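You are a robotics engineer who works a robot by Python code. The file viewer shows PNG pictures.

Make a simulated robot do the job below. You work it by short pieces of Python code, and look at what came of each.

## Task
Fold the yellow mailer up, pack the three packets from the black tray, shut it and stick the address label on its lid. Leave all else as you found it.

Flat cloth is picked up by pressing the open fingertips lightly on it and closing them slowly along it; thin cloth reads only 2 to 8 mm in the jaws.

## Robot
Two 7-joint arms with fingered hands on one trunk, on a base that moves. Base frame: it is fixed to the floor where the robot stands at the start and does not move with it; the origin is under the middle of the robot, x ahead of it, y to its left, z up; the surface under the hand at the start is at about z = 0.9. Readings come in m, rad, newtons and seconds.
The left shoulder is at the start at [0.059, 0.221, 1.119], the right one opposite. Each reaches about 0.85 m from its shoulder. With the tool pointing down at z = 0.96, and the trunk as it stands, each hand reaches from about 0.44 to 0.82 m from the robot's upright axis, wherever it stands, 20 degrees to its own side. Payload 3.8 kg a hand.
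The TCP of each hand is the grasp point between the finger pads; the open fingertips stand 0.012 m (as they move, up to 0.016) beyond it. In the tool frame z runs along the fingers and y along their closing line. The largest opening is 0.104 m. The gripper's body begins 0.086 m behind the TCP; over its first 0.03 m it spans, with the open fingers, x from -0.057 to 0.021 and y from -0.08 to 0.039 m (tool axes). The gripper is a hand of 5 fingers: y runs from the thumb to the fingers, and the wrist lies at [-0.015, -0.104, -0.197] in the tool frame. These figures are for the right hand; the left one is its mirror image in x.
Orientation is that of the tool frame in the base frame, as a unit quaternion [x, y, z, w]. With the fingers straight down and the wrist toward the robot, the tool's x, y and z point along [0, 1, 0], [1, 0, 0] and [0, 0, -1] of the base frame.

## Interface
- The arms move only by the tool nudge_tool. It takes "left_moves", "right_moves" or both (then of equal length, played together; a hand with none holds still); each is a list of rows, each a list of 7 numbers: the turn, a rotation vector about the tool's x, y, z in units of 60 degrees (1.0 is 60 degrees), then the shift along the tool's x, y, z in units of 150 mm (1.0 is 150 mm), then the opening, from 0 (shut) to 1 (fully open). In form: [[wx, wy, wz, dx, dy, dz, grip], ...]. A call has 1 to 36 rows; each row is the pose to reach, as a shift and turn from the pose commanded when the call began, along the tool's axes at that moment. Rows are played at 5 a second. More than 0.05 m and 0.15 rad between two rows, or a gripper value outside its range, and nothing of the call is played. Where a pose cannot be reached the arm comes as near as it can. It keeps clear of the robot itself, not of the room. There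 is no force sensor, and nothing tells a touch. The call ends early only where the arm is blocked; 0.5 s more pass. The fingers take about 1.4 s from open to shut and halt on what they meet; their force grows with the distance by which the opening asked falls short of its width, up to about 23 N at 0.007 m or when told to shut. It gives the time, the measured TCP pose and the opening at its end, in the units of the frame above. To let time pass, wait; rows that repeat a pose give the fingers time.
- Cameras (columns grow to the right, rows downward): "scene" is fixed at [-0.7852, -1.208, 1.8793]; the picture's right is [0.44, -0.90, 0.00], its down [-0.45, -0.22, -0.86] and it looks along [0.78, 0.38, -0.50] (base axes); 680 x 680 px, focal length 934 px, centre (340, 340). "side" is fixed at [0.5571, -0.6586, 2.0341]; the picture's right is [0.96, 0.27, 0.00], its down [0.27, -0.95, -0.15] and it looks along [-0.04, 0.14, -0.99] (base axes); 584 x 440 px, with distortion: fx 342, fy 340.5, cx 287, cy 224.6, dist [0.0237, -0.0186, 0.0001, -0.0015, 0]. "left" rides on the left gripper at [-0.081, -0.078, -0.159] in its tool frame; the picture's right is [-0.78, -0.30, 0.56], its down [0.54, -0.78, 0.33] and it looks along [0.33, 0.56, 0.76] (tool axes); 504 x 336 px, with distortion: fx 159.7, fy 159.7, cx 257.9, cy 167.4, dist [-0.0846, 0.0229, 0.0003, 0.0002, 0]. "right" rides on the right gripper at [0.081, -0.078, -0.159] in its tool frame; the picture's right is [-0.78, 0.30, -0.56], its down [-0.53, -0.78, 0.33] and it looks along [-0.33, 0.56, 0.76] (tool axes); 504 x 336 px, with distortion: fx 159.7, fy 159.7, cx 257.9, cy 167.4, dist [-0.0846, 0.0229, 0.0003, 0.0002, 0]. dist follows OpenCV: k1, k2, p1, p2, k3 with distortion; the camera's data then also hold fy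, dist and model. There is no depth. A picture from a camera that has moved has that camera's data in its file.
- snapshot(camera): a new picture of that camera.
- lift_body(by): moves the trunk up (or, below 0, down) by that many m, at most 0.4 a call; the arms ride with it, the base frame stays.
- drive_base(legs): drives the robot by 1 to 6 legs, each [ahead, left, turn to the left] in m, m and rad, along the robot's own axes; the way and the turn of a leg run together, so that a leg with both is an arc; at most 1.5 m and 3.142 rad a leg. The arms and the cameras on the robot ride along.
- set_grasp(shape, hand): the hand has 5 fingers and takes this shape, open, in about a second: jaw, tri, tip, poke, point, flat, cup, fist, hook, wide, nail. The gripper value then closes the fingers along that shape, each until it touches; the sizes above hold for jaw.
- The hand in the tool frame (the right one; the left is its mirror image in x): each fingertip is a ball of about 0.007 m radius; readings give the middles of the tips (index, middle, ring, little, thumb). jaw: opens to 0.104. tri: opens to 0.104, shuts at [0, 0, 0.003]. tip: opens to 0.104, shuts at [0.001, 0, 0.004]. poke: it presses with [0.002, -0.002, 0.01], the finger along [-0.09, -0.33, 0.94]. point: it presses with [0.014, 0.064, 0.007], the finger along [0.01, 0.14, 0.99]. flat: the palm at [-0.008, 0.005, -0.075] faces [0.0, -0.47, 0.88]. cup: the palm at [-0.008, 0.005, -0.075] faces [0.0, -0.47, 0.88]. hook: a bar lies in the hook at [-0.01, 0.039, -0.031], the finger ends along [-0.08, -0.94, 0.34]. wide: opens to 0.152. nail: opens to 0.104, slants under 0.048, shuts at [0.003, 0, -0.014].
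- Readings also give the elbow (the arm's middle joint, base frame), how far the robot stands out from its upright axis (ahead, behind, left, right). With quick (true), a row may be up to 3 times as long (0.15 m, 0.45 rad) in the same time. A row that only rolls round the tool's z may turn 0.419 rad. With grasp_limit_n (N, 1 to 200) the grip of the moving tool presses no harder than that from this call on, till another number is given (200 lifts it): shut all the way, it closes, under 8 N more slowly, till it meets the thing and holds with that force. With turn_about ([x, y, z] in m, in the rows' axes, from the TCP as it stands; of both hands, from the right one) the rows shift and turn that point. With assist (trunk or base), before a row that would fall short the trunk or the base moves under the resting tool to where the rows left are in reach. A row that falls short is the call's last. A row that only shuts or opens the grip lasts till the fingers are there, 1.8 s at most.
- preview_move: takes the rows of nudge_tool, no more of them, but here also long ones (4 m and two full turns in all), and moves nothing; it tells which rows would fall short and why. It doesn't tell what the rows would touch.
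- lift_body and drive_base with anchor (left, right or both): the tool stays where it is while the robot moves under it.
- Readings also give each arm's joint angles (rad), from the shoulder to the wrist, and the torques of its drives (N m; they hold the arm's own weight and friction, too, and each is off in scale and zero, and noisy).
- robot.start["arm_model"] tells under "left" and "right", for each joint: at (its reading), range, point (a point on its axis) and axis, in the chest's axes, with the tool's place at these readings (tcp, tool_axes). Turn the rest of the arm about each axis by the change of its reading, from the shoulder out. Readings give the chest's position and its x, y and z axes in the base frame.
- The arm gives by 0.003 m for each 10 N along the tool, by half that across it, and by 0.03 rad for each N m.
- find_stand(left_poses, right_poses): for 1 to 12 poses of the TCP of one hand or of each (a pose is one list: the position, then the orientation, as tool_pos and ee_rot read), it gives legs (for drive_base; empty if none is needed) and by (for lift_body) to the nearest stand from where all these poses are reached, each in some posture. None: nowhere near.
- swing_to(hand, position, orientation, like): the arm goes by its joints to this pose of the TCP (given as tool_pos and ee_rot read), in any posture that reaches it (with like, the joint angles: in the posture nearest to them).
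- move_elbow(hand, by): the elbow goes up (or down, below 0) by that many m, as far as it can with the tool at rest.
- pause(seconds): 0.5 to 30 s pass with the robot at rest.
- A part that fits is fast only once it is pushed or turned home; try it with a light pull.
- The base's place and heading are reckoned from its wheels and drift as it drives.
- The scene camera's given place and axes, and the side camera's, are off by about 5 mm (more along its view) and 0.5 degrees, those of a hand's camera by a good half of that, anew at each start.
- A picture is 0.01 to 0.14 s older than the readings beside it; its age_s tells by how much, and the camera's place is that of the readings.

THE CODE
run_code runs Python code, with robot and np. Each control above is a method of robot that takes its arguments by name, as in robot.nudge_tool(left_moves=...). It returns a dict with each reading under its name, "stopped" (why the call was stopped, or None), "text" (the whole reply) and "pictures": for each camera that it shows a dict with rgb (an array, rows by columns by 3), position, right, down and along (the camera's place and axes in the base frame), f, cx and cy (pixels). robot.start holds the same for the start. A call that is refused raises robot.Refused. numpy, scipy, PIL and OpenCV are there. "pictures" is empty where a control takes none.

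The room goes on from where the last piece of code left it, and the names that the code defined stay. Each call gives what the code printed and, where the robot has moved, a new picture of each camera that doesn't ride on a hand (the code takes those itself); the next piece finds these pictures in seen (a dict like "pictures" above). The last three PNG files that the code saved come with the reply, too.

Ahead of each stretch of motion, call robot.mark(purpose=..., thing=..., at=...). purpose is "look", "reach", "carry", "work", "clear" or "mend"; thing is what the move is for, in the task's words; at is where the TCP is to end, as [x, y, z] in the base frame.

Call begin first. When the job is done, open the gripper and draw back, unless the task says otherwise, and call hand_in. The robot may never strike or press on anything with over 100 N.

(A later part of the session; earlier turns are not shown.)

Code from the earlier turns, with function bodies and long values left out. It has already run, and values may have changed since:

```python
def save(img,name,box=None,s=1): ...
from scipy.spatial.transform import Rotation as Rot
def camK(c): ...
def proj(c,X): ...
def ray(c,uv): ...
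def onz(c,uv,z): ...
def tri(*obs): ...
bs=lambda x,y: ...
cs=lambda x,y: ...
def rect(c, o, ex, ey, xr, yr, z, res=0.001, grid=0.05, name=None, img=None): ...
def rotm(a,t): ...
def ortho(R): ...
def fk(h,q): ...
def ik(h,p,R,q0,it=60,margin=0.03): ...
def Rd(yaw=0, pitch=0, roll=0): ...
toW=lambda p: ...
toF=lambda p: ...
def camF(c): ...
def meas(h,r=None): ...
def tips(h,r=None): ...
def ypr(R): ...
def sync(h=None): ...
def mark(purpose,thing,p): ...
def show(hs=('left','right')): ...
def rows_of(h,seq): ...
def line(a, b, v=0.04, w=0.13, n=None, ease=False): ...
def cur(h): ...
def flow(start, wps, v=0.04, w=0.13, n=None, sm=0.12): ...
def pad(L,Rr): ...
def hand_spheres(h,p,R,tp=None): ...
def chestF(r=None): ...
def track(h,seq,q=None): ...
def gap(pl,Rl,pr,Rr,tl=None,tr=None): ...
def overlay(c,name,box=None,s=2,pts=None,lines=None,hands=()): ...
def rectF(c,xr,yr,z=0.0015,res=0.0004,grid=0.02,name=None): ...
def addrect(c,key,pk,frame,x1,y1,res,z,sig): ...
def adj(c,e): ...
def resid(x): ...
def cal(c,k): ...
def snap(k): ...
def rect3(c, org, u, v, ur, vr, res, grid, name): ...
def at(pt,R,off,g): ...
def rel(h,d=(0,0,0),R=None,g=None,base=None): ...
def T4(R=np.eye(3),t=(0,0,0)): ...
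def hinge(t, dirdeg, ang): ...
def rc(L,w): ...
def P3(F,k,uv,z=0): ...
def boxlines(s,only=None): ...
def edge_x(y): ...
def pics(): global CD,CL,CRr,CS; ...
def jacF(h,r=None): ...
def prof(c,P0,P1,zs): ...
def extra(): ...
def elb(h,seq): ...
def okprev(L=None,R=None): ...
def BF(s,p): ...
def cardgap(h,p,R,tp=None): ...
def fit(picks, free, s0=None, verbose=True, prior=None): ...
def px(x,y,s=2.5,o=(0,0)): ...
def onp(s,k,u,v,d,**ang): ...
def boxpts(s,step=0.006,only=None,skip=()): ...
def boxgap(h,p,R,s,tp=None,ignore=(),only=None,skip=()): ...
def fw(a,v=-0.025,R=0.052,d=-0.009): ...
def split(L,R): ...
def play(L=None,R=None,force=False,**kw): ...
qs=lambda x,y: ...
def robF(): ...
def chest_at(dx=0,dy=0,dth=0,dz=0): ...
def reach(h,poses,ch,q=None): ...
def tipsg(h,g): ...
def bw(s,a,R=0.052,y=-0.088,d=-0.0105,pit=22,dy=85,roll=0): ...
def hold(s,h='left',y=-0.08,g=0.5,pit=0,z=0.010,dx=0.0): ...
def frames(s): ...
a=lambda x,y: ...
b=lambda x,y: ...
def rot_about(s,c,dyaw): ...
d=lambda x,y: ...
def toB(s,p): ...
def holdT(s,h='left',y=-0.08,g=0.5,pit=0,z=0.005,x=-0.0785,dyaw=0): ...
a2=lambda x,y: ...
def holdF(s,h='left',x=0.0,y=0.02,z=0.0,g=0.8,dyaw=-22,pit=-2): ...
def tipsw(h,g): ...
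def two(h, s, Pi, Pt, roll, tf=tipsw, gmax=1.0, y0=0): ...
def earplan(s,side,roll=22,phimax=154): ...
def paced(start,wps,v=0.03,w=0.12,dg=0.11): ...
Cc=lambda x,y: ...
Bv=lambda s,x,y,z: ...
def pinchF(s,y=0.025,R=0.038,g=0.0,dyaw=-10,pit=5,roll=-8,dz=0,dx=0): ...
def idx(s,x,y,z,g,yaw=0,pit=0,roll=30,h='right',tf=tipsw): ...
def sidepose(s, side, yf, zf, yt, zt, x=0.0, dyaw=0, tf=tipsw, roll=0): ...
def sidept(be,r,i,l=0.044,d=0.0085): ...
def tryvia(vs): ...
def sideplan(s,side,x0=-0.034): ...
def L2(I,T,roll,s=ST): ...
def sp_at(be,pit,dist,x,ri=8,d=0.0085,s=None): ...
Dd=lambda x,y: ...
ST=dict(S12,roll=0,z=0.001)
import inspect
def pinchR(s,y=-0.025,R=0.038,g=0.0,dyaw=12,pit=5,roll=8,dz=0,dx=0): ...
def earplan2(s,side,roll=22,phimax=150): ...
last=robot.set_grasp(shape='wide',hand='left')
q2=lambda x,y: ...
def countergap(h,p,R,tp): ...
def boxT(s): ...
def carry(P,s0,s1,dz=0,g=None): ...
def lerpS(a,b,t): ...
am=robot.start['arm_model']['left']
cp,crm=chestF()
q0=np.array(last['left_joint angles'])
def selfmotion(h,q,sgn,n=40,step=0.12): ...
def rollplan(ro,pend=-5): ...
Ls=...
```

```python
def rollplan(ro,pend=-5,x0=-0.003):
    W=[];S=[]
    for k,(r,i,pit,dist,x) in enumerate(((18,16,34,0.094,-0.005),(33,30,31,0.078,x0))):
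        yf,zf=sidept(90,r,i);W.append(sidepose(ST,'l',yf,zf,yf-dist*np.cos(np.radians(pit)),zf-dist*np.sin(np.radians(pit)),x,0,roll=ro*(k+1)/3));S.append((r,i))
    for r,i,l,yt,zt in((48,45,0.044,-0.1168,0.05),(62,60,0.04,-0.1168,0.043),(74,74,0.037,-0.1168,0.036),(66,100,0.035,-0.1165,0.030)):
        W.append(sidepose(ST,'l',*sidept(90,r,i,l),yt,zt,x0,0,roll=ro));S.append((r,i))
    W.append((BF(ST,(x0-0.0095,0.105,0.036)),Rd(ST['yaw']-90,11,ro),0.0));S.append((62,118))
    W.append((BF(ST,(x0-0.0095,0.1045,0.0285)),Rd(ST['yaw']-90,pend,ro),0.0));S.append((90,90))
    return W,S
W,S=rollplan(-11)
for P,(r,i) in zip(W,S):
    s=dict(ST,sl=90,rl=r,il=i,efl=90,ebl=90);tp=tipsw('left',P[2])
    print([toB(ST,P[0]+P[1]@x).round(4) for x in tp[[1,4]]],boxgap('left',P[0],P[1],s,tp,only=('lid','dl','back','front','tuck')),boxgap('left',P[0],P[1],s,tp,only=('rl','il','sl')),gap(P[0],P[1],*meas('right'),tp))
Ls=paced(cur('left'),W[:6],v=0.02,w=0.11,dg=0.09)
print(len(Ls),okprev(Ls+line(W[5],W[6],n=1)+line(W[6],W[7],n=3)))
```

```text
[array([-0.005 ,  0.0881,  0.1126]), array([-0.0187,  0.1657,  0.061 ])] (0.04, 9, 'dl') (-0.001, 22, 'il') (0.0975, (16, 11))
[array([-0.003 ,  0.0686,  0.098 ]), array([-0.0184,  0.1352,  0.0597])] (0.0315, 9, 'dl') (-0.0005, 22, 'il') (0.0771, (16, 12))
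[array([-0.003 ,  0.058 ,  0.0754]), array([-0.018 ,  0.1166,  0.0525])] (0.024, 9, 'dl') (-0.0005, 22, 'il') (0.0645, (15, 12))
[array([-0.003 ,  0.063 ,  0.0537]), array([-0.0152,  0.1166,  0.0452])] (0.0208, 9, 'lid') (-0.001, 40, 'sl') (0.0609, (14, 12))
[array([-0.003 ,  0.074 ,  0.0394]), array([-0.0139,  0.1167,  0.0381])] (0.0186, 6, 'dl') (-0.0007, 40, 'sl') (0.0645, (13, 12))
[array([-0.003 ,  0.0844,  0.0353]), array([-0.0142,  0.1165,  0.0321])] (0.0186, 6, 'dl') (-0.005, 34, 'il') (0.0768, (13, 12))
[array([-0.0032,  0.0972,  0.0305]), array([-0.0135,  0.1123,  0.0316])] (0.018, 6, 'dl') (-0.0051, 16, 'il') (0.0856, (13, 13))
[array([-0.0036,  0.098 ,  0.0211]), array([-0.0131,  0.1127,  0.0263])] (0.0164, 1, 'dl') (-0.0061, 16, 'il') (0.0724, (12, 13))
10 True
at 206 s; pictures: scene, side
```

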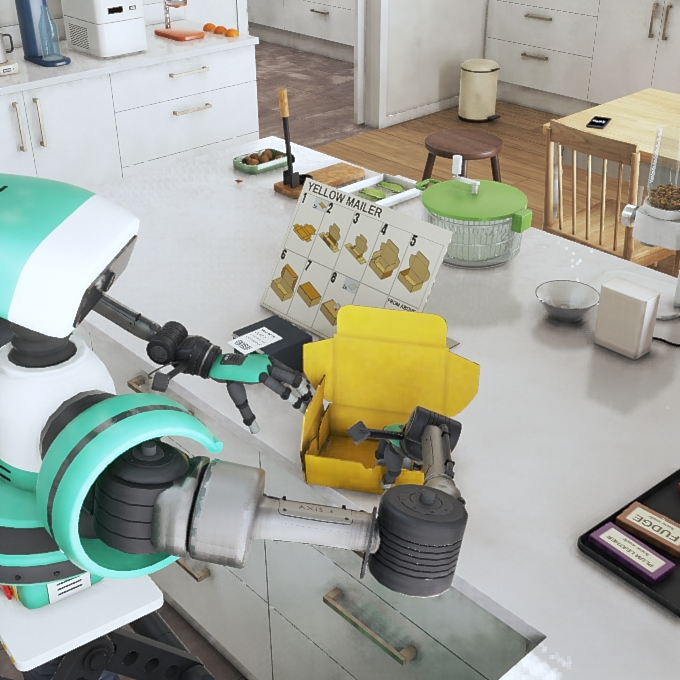

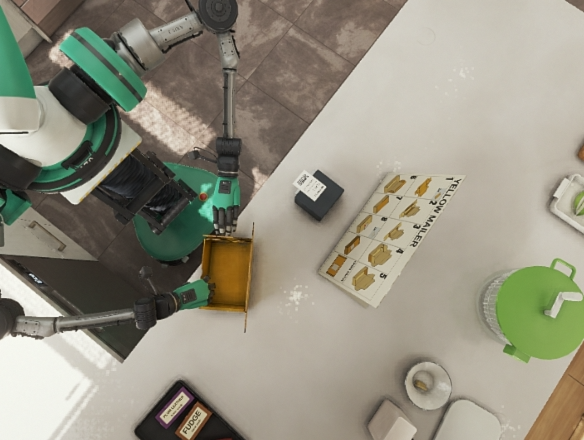

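```python
mark('work','roll the left inner wall of the mailer in over the ears',Ls[-1][0])
play(L=Ls)
show(['left','right'])
pics()
S1=dict(ST,sl=90,rl=66,il=100,efl=90,ebl=90)
overlay(CS,'a.png',(280,370,400,500),7,lines=boxlines(S1))
overlay(CRr,'b.png',(150,40,290,170),7,lines=boxlines(S1))
save(CRr['rgb'],'c.png',(150,40,290,170),7)
```

```text
left p [-0.1967  0.0745  0.0426] ypr [-52.4  13.2 -10.9] w 0.0261 err [-4.4  0.1  4. ] [-0.11 -0.18  0.14]
   index [-0.1913  0.0586  0.0454] thumb [-0.2048  0.0809  0.041 ] q [-1.1   2.39  0.61  1.88  0.34  0.11  1.52] tau [10.41, 2.65, 5.19, -1.72, -0.17, -0.65, -0.25]
right p [-0.1565 -0.0638  0.0324] ypr [59.2  5.5  7.6] w 0.0 err [0.6 0.6 9. ] [ 0.25 -0.62  0.09]
   index [-0.1586 -0.0539  0.0297] thumb [-0.1619 -0.0675  0.031 ] q [ 1.4   0.79 -1.66  1.62  1.77 -0.64 -0.34] tau [7.77, -1.45, 2.32, 1.41, -0.01, -0.45, 0.02]
t 208.4 stopped None
at 208 s; pictures: scene, side, a.png, b.png, c.png
```

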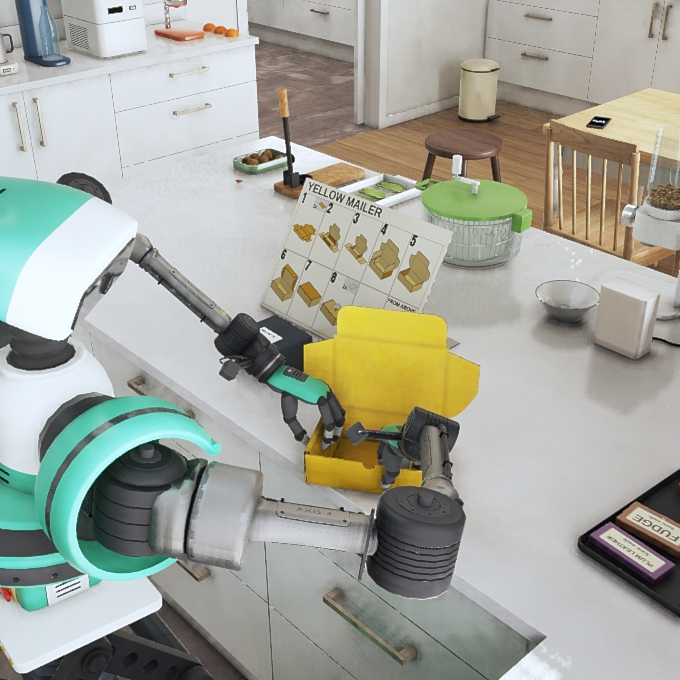

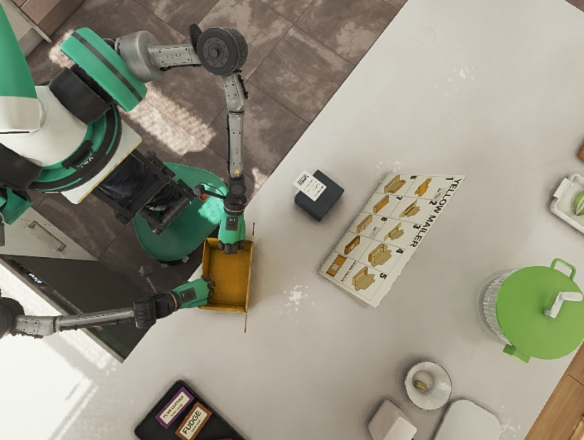

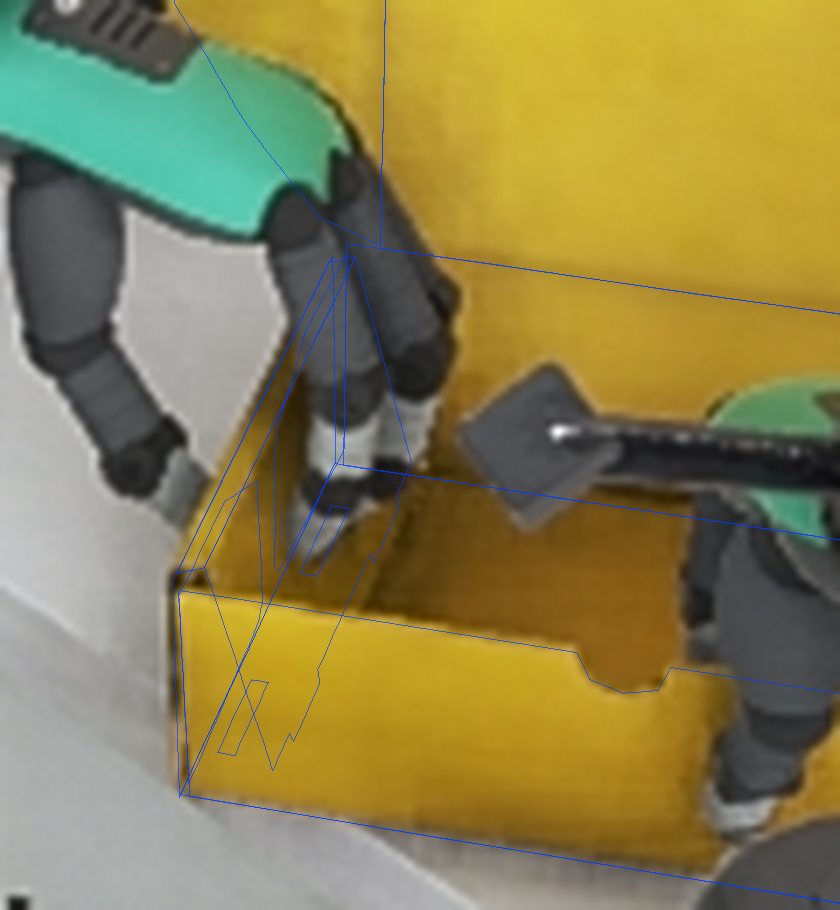

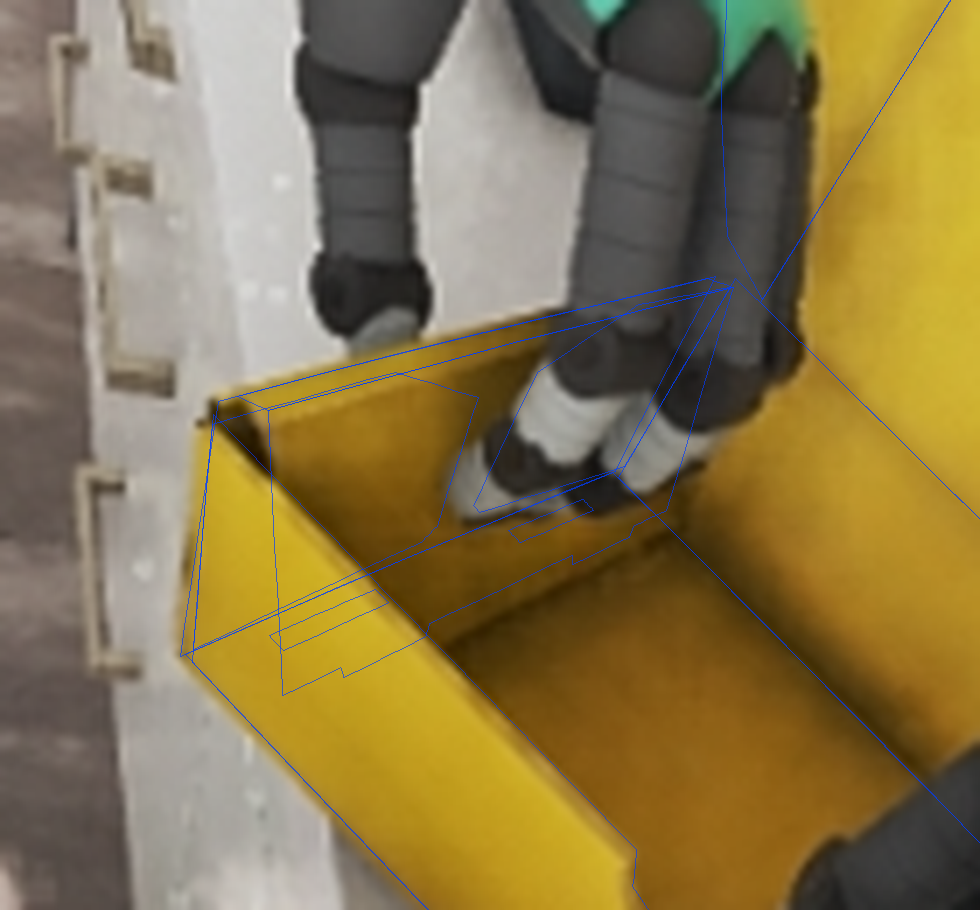

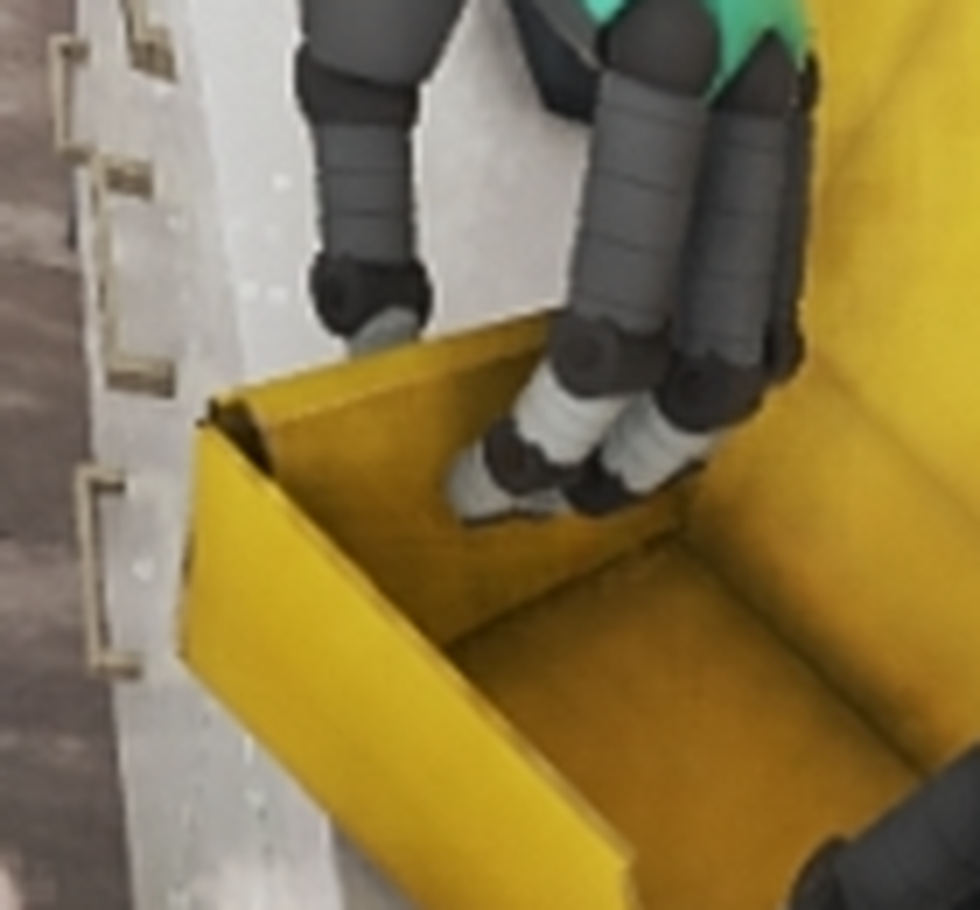

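```python
print([toB(ST,t).round(4) for t in tips('left')],toB(ST,meas('left')[0]).round(4),toB(ST,cur('left')[0]).round(4))
Pa=(BF(ST,(-0.0135,0.103,0.043)),Rd(ST['yaw']-90,15,-11),0.10)
Pb=(BF(ST,(-0.0135,0.1045,0.0435)),Rd(ST['yaw']-90,15,-11),0.0)
mark('work','press the left inner wall out against the ears',Pb[0])
play(L=[Pa,Pb,Pb])
show(['left','right'])
pics()
S1=dict(ST,sl=90,rl=90,il=90,efl=90,ebl=90)
overlay(CS,'a.png',(280,370,400,500),7,lines=boxlines(S1))
overlay(CRr,'b.png',(150,40,290,170),7,lines=boxlines(S1))
save(CRr['rgb'],'c.png',(150,40,290,170),7)
```

```text
[array([-0.0215,  0.0876,  0.0454]), array([-0.0052,  0.0865,  0.0406]), array([0.011 , 0.0817, 0.0428]), array([0.029 , 0.0882, 0.0499]), array([-0.0186,  0.1136,  0.041 ])] [-0.0162  0.1036  0.0426] [-0.0128  0.1008  0.0386]
left p [-0.197   0.0765  0.0452] ypr [-52.7  15.1 -11.1] w 0.0187 err [-1.8 -0.3  1.7] [-0.11  0.03 -0.18]
   index [-0.1932  0.0617  0.0474] thumb [-0.2042  0.0833  0.0421] q [-1.13  2.34  0.65  1.9   0.33  0.11  1.49] tau [12.08, 1.05, 5.84, -0.72, 0.11, 0.04, -0.17]
right p [-0.1565 -0.0637  0.0324] ypr [59.2  5.6  7.8] w 0.0 err [0.6 0.7 9. ] [ 0.37 -0.51  0.09]
   index [-0.1586 -0.0537  0.0297] thumb [-0.1618 -0.0673  0.031 ] q [ 1.41  0.79 -1.66  1.62  1.77 -0.64 -0.34] tau [8.02, -0.69, 2.4, 0.22, -0.37, -0.29, -0.07]
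t 209.5 stopped None
at 210 s; pictures: scene, side, a.png, b.png, c.png
```

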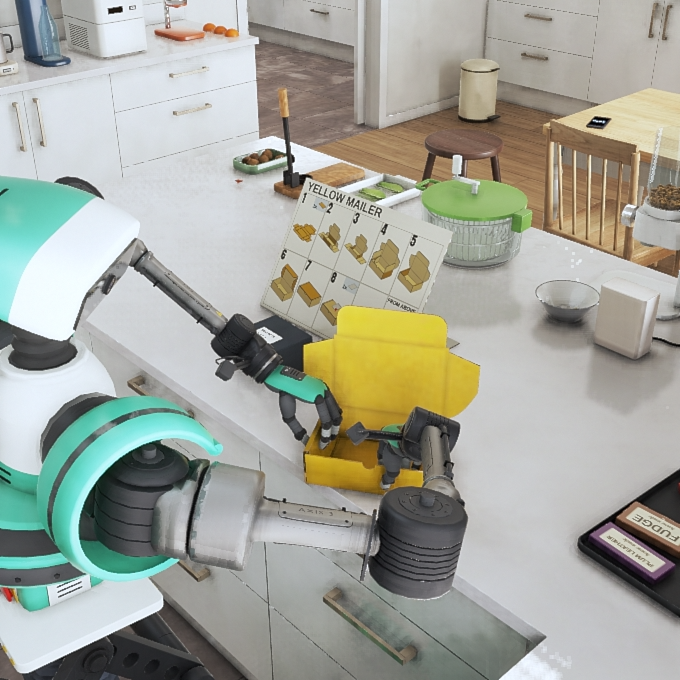

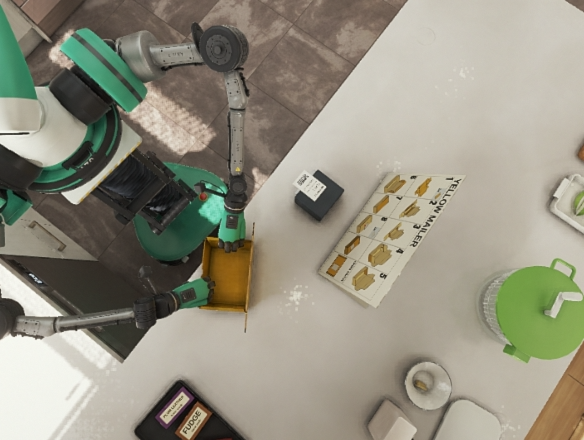

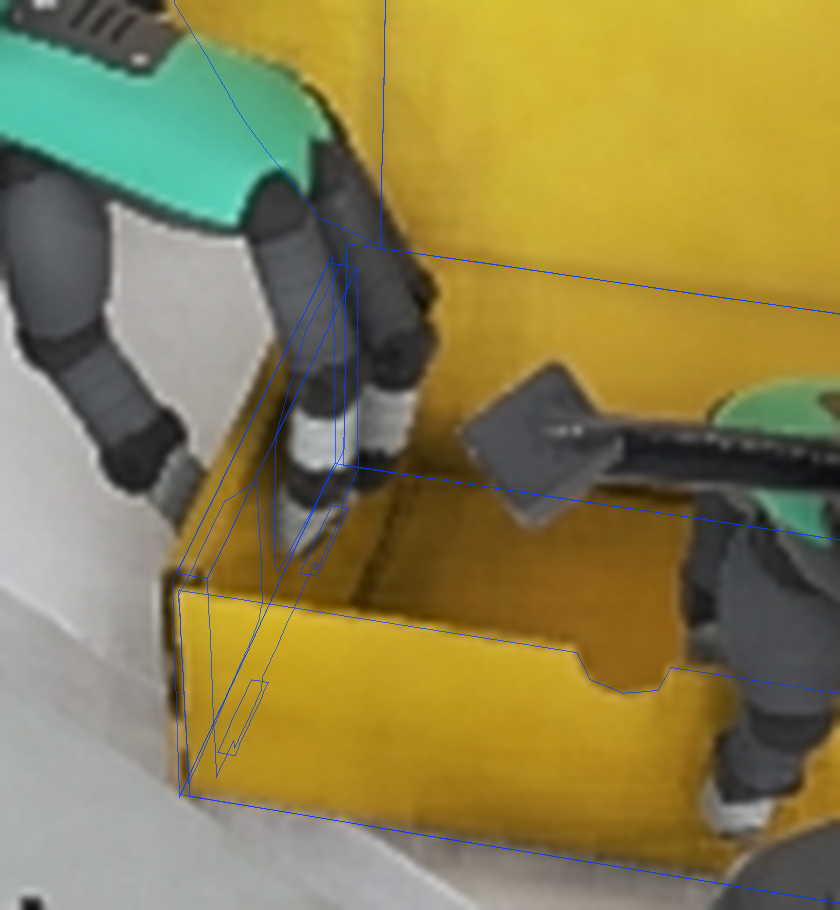

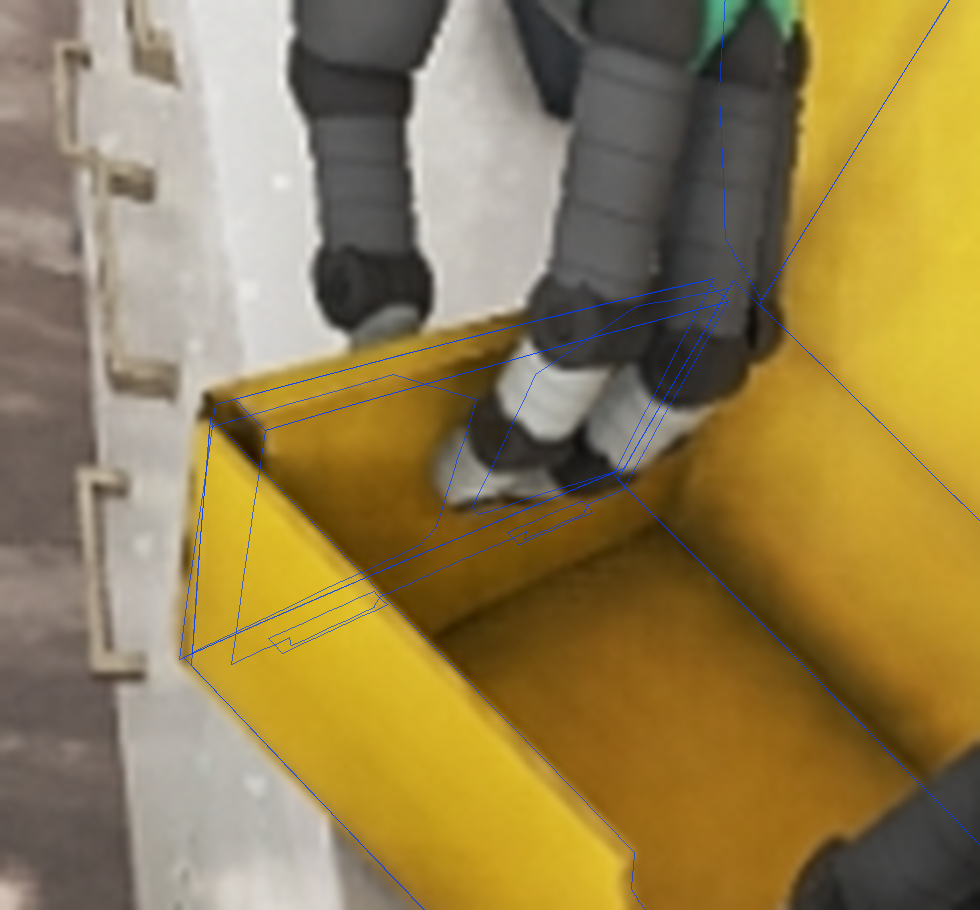

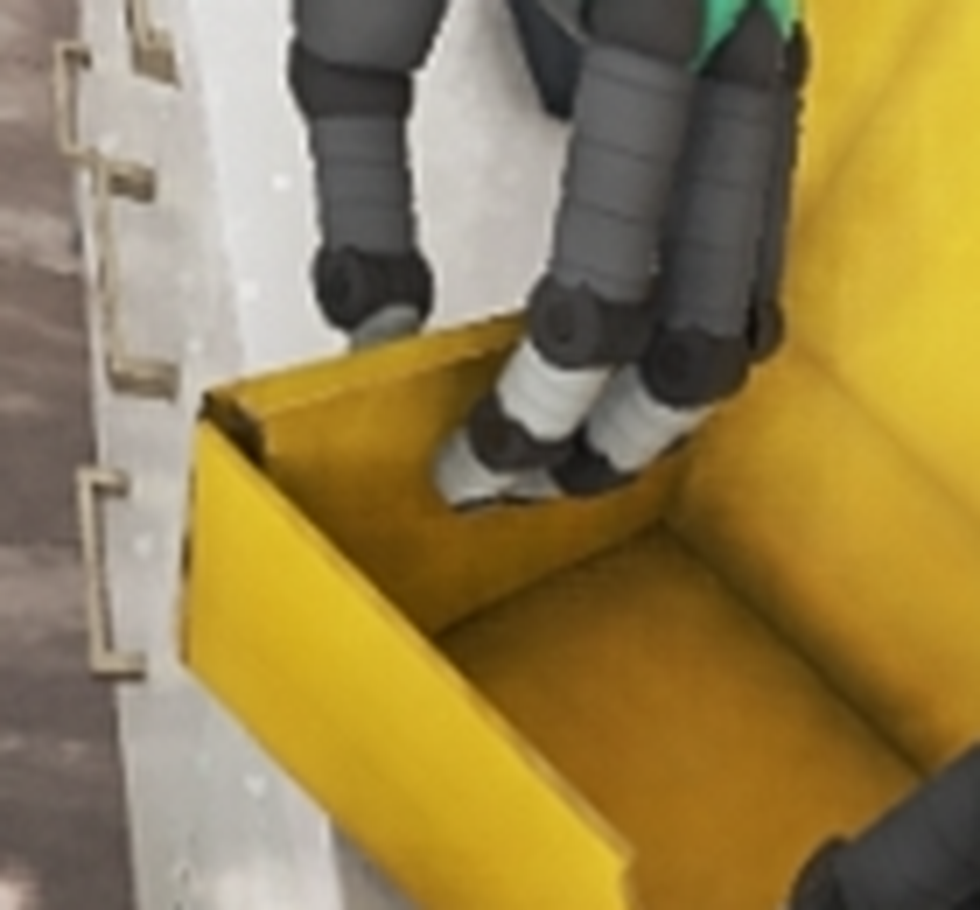

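```python
Pc0=sidepose(ST,'l',0.080,0.042,-0.118*-1,0.04,-0.003,0,roll=-11) if False else None
def sp(yf,zf,yt,zt):return sidepose(ST,'l',-yf,zf,-yt,zt,-0.003,0,roll=-11)
Pc0=sp(0.079,0.041,0.120,0.038)
Pc=sp(0.0705,0.026,0.119,0.024)
Pd=sp(0.082,0.0285,0.1165,0.023)
Pe=(BF(ST,(-0.0135,0.1045,0.032)),Rd(ST['yaw']-90,14,-11),0.0)
for P in(Pc0,Pc,Pd,Pe):
    tp=tipsw('left',P[2]);print(toB(ST,P[0]).round(4),ypr(P[1]).round(0),round(P[2],2),[toB(ST,P[0]+P[1]@x).round(4) for x in tp[[1,2,4]]],boxgap('left',P[0],P[1],dict(ST,sl=90,rl=78,il=80),tp,only=('lid','dl','back','front','rl','base')))
Ls=[Pc0]+line(Pc0,Pc,n=2)+line(Pc,Pd,n=2)+[(Pe[0],Pe[1],0.03),Pe,Pe]
print(okprev(Ls))
```

```text
[-0.0125  0.0994  0.0454] [-53.   7. -11.] 0.17 [array([-0.003,  0.079,  0.041]), array([0.015 , 0.0795, 0.0415]), array([-0.0138,  0.1199,  0.0401])] (0.0099, 34, 'rl')
[-0.0124  0.0944  0.0309] [-53.   5. -11.] 0.22 [array([-0.003 ,  0.0705,  0.026 ]), array([0.015 , 0.0708, 0.0266]), array([-0.0136,  0.1189,  0.026 ])] (0.0171, 6, 'dl')
[-0.0128  0.0995  0.0317] [-53.  12. -11.] 0.13 [array([-0.003 ,  0.082 ,  0.0285]), array([0.015 , 0.0829, 0.029 ]), array([-0.0143,  0.1165,  0.0251])] (0.0137, 33, 'rl')
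[-0.0135  0.1045  0.032 ] [-53.  14. -11.] 0.0 [array([-0.0041,  0.0965,  0.027 ]), array([0.0139, 0.0975, 0.0274]), array([-0.0146,  0.1115,  0.0273])] (0.003, 32, 'rl')
True
at 210 s; pictures: scene, side
```

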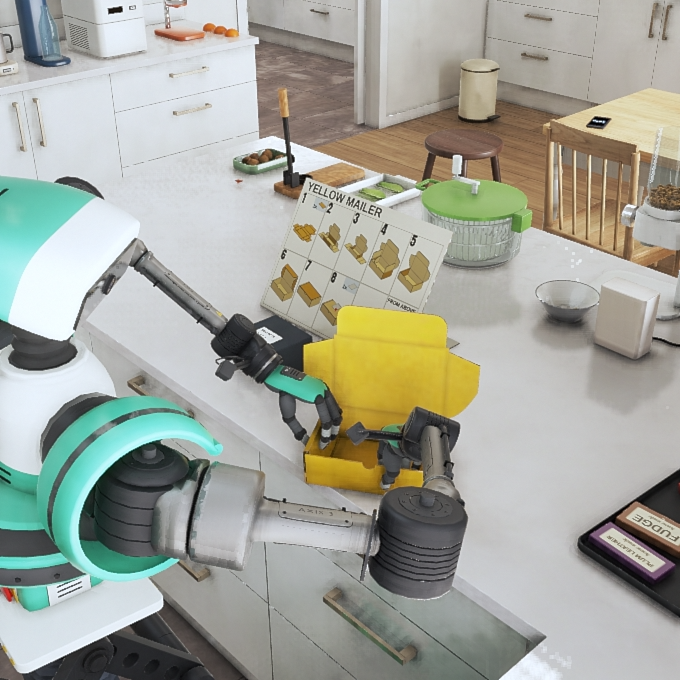

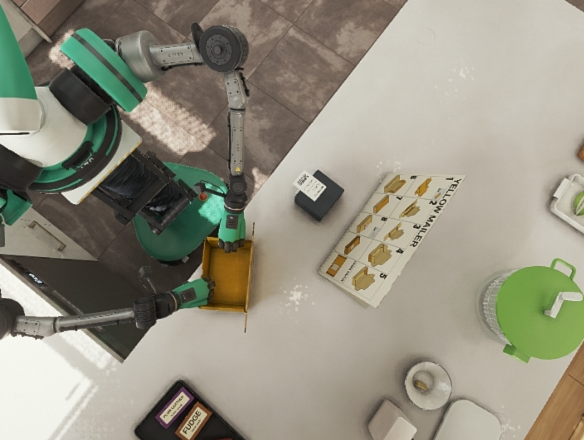

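```python
Pd=(Pd[0]+[0,0,0.001],Pd[1],Pd[2]);Pe=(Pe[0]+[0,0,0.0025],Pe[1],0.0)
cl=cur('left')
Ls=[(cl[0],cl[1],0.17),Pc0]+line(Pc0,Pc,n=2)+line(Pc,Pd,n=2)+[(Pe[0],Pe[1],0.03),Pe,Pe]
mark('work','press the left inner wall out against the ears',Pe[0])
play(L=Ls)
show(['left','right'])
print([toB(ST,t).round(4) for t in tips('left')])
pics()
S1=dict(ST,sl=90,rl=90,il=90,efl=90,ebl=90)
overlay(CS,'a.png',(280,370,400,500),7,lines=boxlines(S1))
overlay(CRr,'b.png',(150,40,290,170),7,lines=boxlines(S1))
save(CRr['rgb'],'c.png',(150,40,290,170),7)
```

```text
left p [-0.1966  0.0759  0.0344] ypr [-52.6  13.9 -10.6] w 0.0176 err [-1.4 -0.9 -0.1] [ 0.28 -0.25 -0.06]
   index [-0.1919  0.0601  0.0354] thumb [-0.204   0.0833  0.0305] q [-1.18  2.34  0.68  1.88  0.1   0.09  1.69] tau [13.2, 0.93, 6.25, -0.38, 0.15, 0.25, 0.0]
right p [-0.1566 -0.0634  0.0321] ypr [59.2  5.6  7.8] w 0.0 err [0.5 1.  8.7] [ 0.37 -0.51  0.09]
   index [-0.1587 -0.0535  0.0294] thumb [-0.1619 -0.0671  0.0307] q [ 1.4   0.79 -1.66  1.61  1.78 -0.64 -0.35] tau [8.33, -0.24, 2.38, -0.86, -0.67, -0.19, -0.17]
t 212.7 stopped None
[array([-0.0211,  0.0892,  0.0354]), array([-0.0036,  0.088 ,  0.0334]), array([0.0129, 0.0872, 0.0329]), array([0.0297, 0.0908, 0.0418]), array([-0.0166,  0.115 ,  0.0305])]
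at 213 s; pictures: scene, side, a.png, b.png, c.png
```

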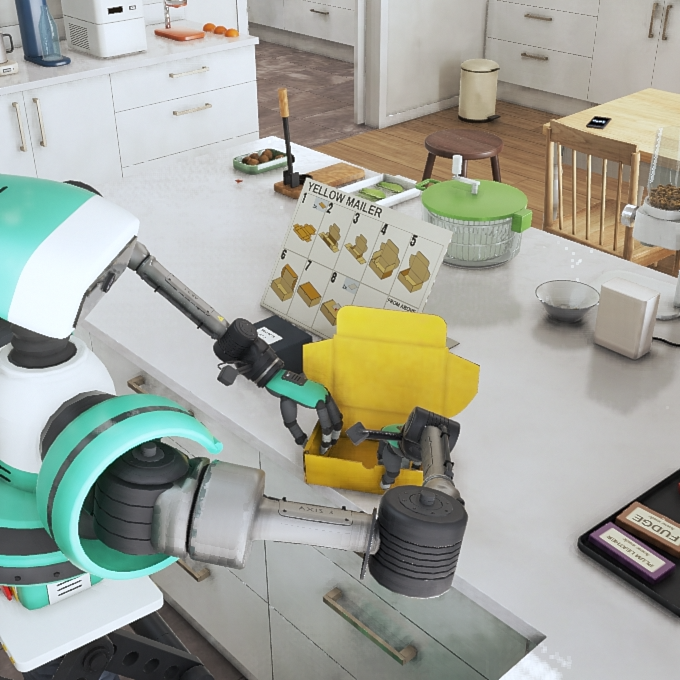

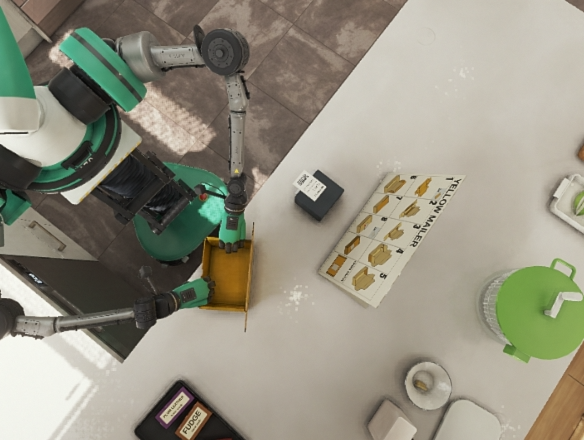

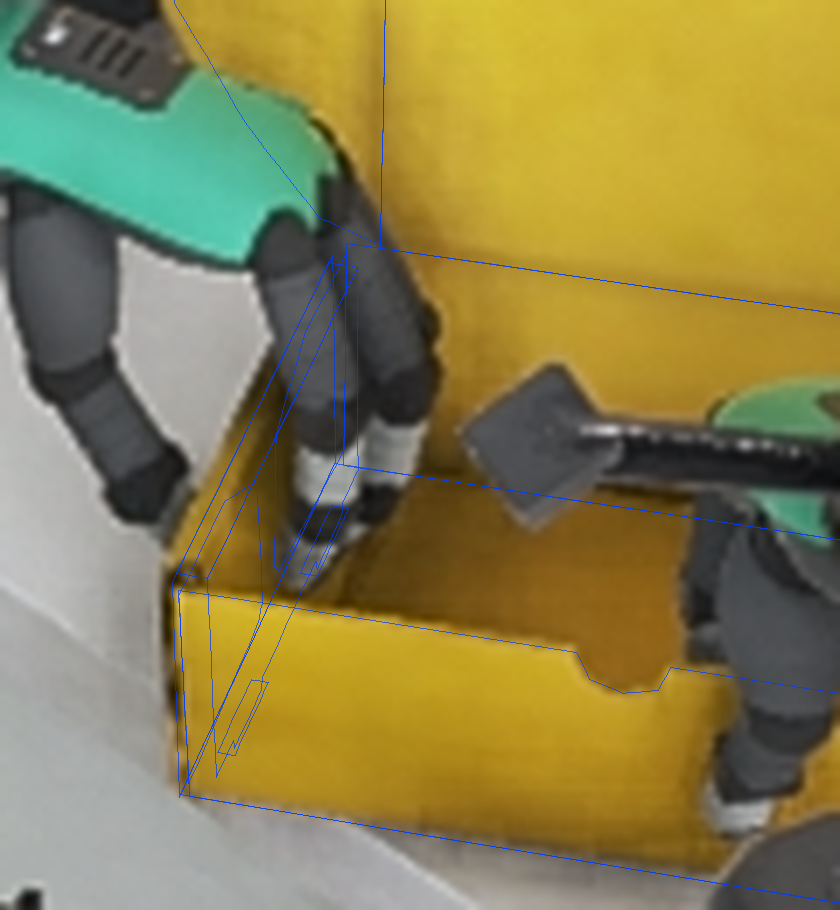

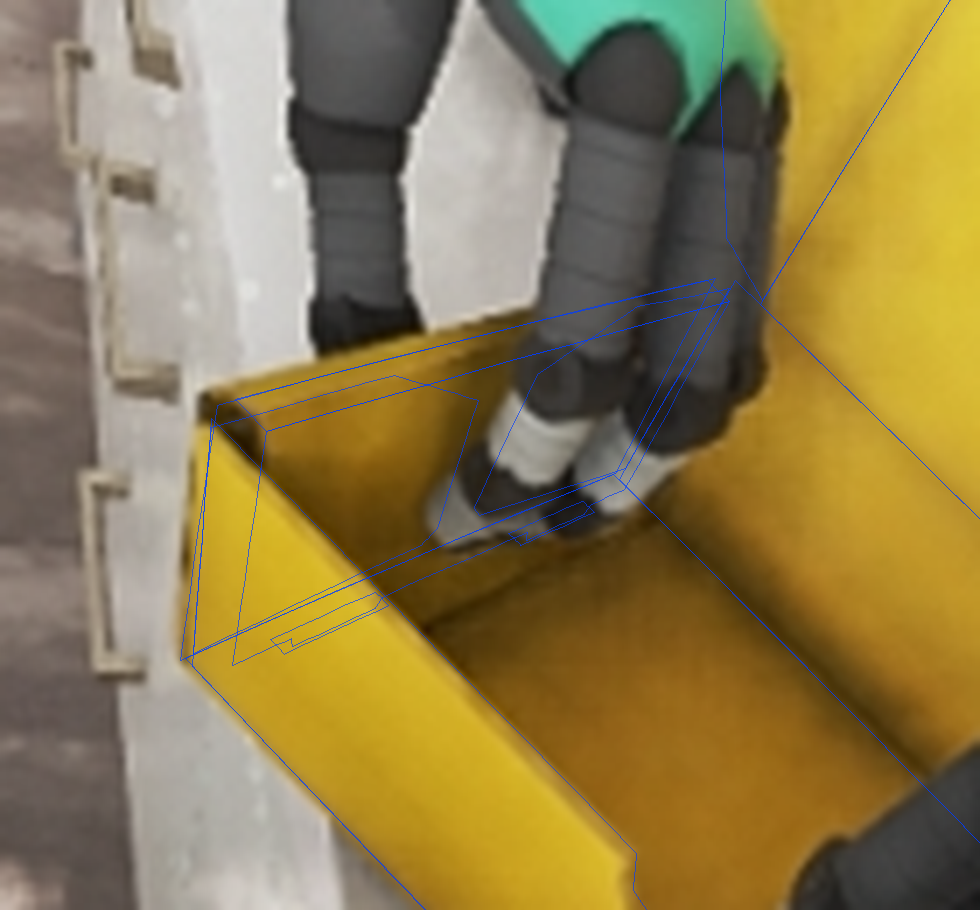

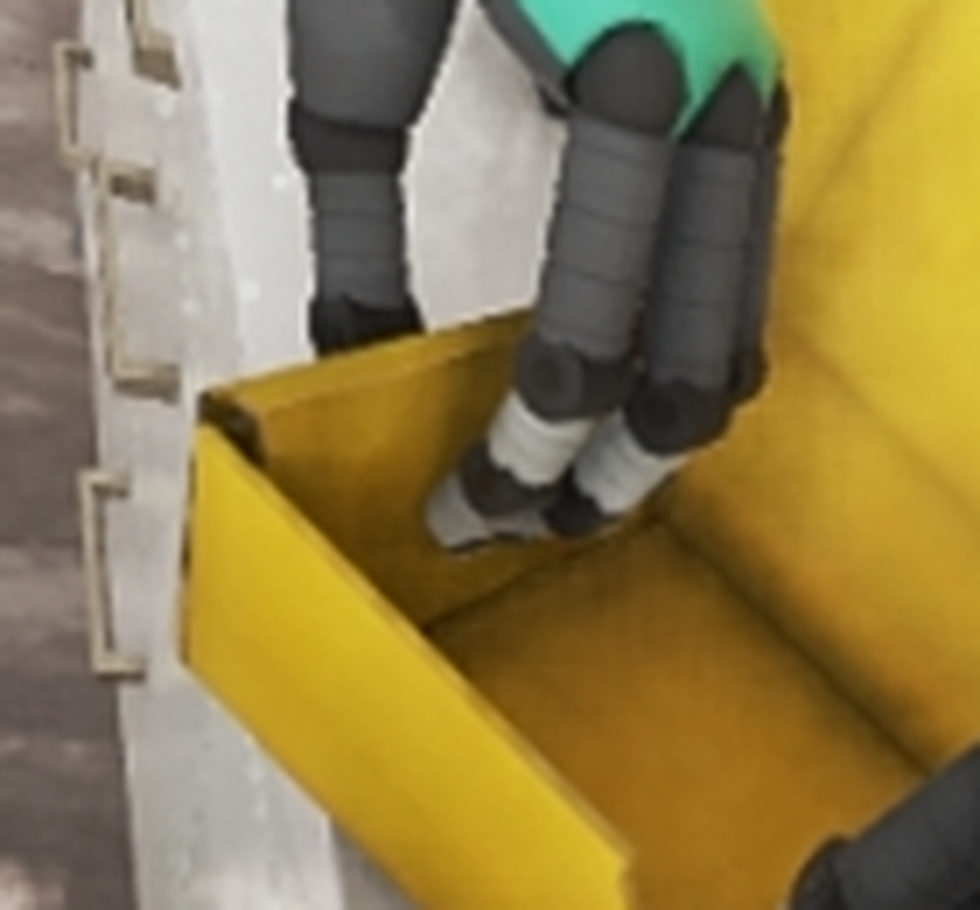

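```python
Pf=(BF(ST,(-0.0135,0.1045,0.0385)),Rd(ST['yaw']-90,22,-11),0.0)
mark('work','press the left inner wall out against the ears',Pf[0])
play(L=line(cur('left'),Pf,n=2)+[Pf])
show(['left','right'])
print([toB(ST,t).round(4) for t in tips('left')])
pics()
overlay(CS,'a.png',(280,370,400,500),7,lines=boxlines(S1))
overlay(CRr,'b.png',(150,40,290,170),7,lines=boxlines(S1))
save(CRr['rgb'],'c.png',(150,40,290,170),7)
```

```text
left p [-0.1966  0.0777  0.0371] ypr [-52.6  21.9 -10.6] w 0.0116 err [-1.4  0.8 -1.4] [ 0.32 -0.28 -0.08]
   index [-0.1934  0.0661  0.0393] thumb [-0.2025  0.0828  0.0333] q [-1.17  2.35  0.57  1.9   1.37  0.25  0.41] tau [15.17, 1.77, 8.18, -1.1, 0.29, 2.11, 0.15]
right p [-0.1572 -0.0642  0.0303] ypr [59.2  5.6  7.8] w 0.0 err [-0.1  0.3  6.9] [ 0.37 -0.51  0.09]
   index [-0.1593 -0.0542  0.0276] thumb [-0.1634 -0.0687  0.0284] q [ 1.39  0.78 -1.66  1.6   1.78 -0.64 -0.35] tau [8.75, -0.27, 2.56, 0.9, -0.19, -0.47, -0.03]
t 214.2 stopped None
[array([-0.0186,  0.0948,  0.0393]), array([-0.0026,  0.0941,  0.0362]), array([0.0136, 0.0943, 0.0375]), array([0.0317, 0.0947, 0.0475]), array([-0.0157,  0.1137,  0.0333])]
at 214 s; pictures: scene, side, a.png, b.png, c.png
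```

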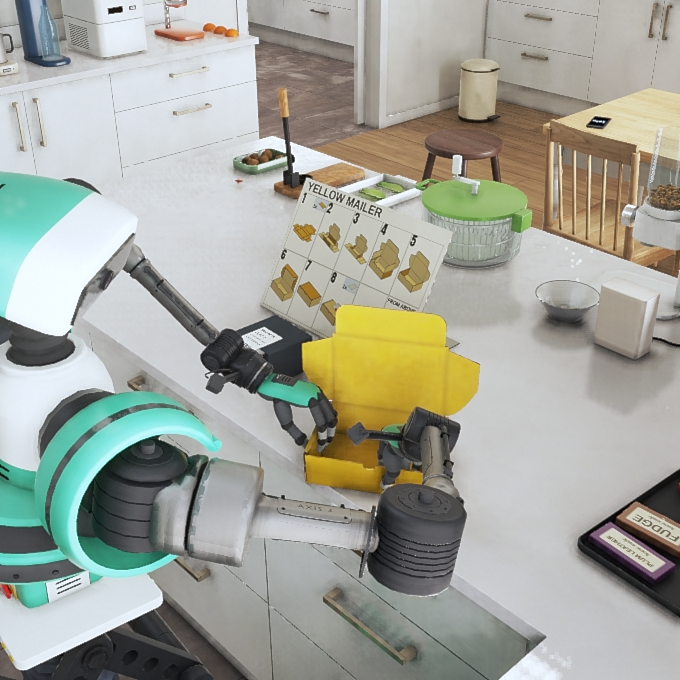

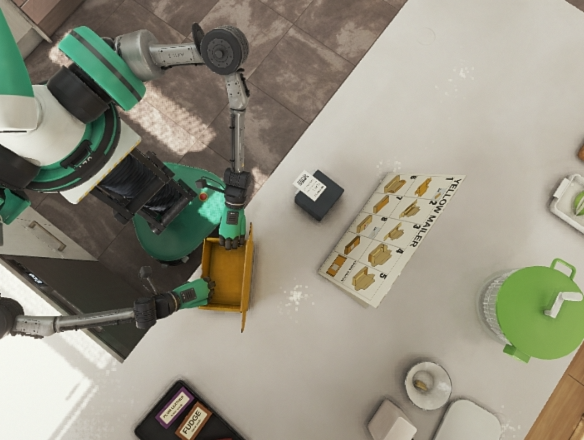

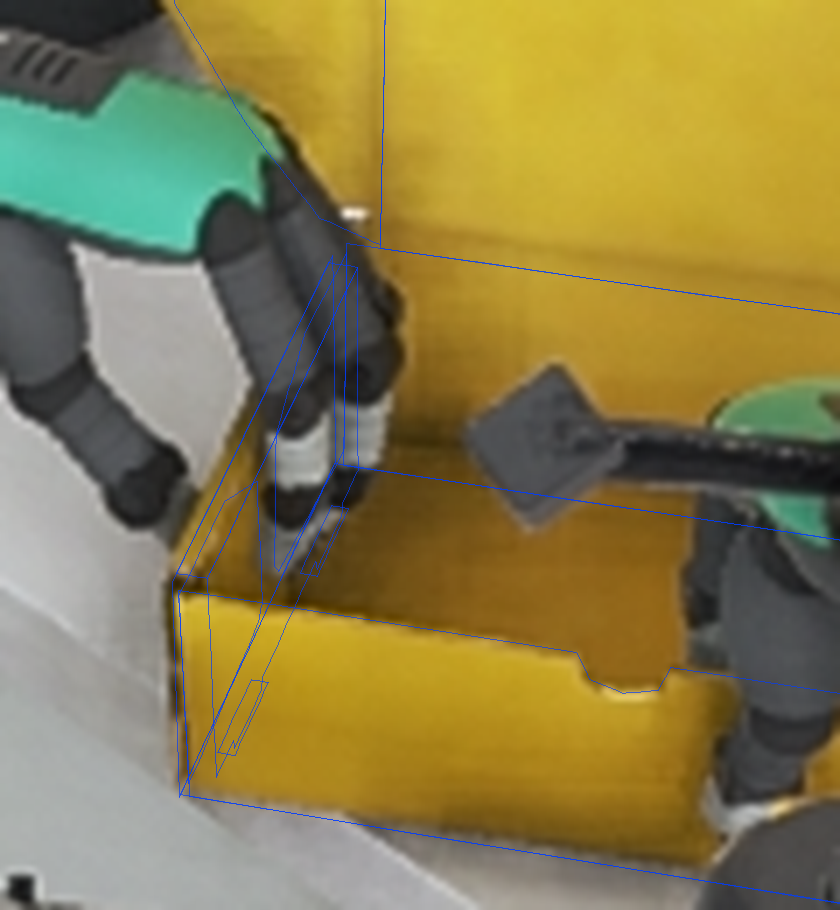

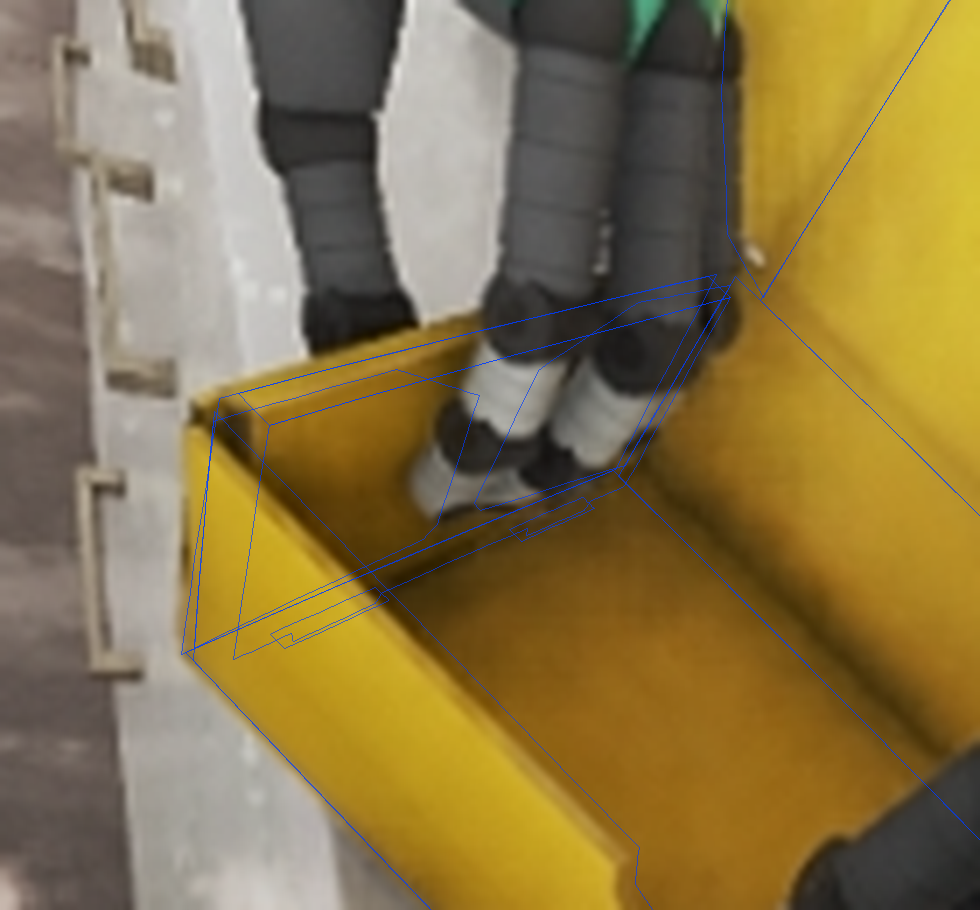

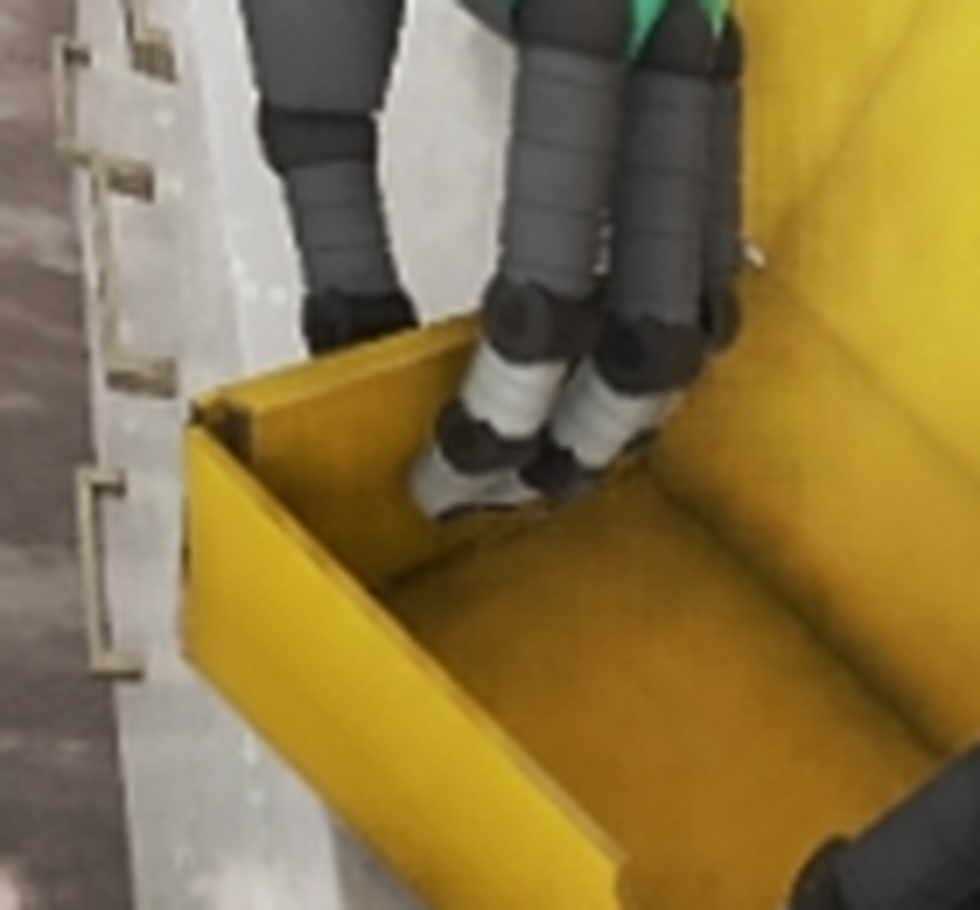

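```python
Pg=(BF(ST,(-0.0135,0.1045,0.0275)),Rd(ST['yaw']-90,2,-11),0.0)
mark('work','left inner wall: press tabs into slots',Pg[0])
play(L=line(cur('left'),Pg,n=4))
show(['left','right'])
print([toB(ST,t).round(4) for t in tips('left')])
pics()
overlay(CS,'a.png',(280,370,400,500),7,lines=boxlines(S1))
overlay(CRr,'b.png',(150,40,290,170),7,lines=boxlines(S1))
save(CRr['rgb'],'c.png',(150,40,290,170),7)
```

```text
left p [-0.1956  0.0761  0.0334] ypr [-52.8   2.7 -10.7] w 0.0116 err [-0.4 -0.8  5.9] [-0.37 -0.61 -0.11]
   index [-0.1947  0.0641  0.0323] thumb [-0.2021  0.0817  0.0327] q [-1.05  2.55  0.56  1.8  -0.25  0.21  2.24] tau [9.63, 3.47, 3.7, -0.48, -0.05, -0.09, 0.02]
right p [-0.1559 -0.0629  0.0305] ypr [59.1  5.5  7.6] w 0.0 err [1.2 1.6 7.1] [ 0.24 -0.61 -0.01]
   index [-0.158  -0.0529  0.0278] thumb [-0.1615 -0.066   0.028 ] q [ 1.4   0.78 -1.66  1.61  1.77 -0.64 -0.35] tau [7.8, -0.76, 2.12, 0.98, -0.04, -1.03, 0.0]
t 215.6 stopped None
[array([-0.0209,  0.094 ,  0.0323]), array([-0.0054,  0.0933,  0.0309]), array([0.0123, 0.0922, 0.0295]), array([0.0303, 0.09  , 0.0384]), array([-0.016 ,  0.1125,  0.0327])]
at 216 s; pictures: scene, side, a.png, b.png, c.png
```

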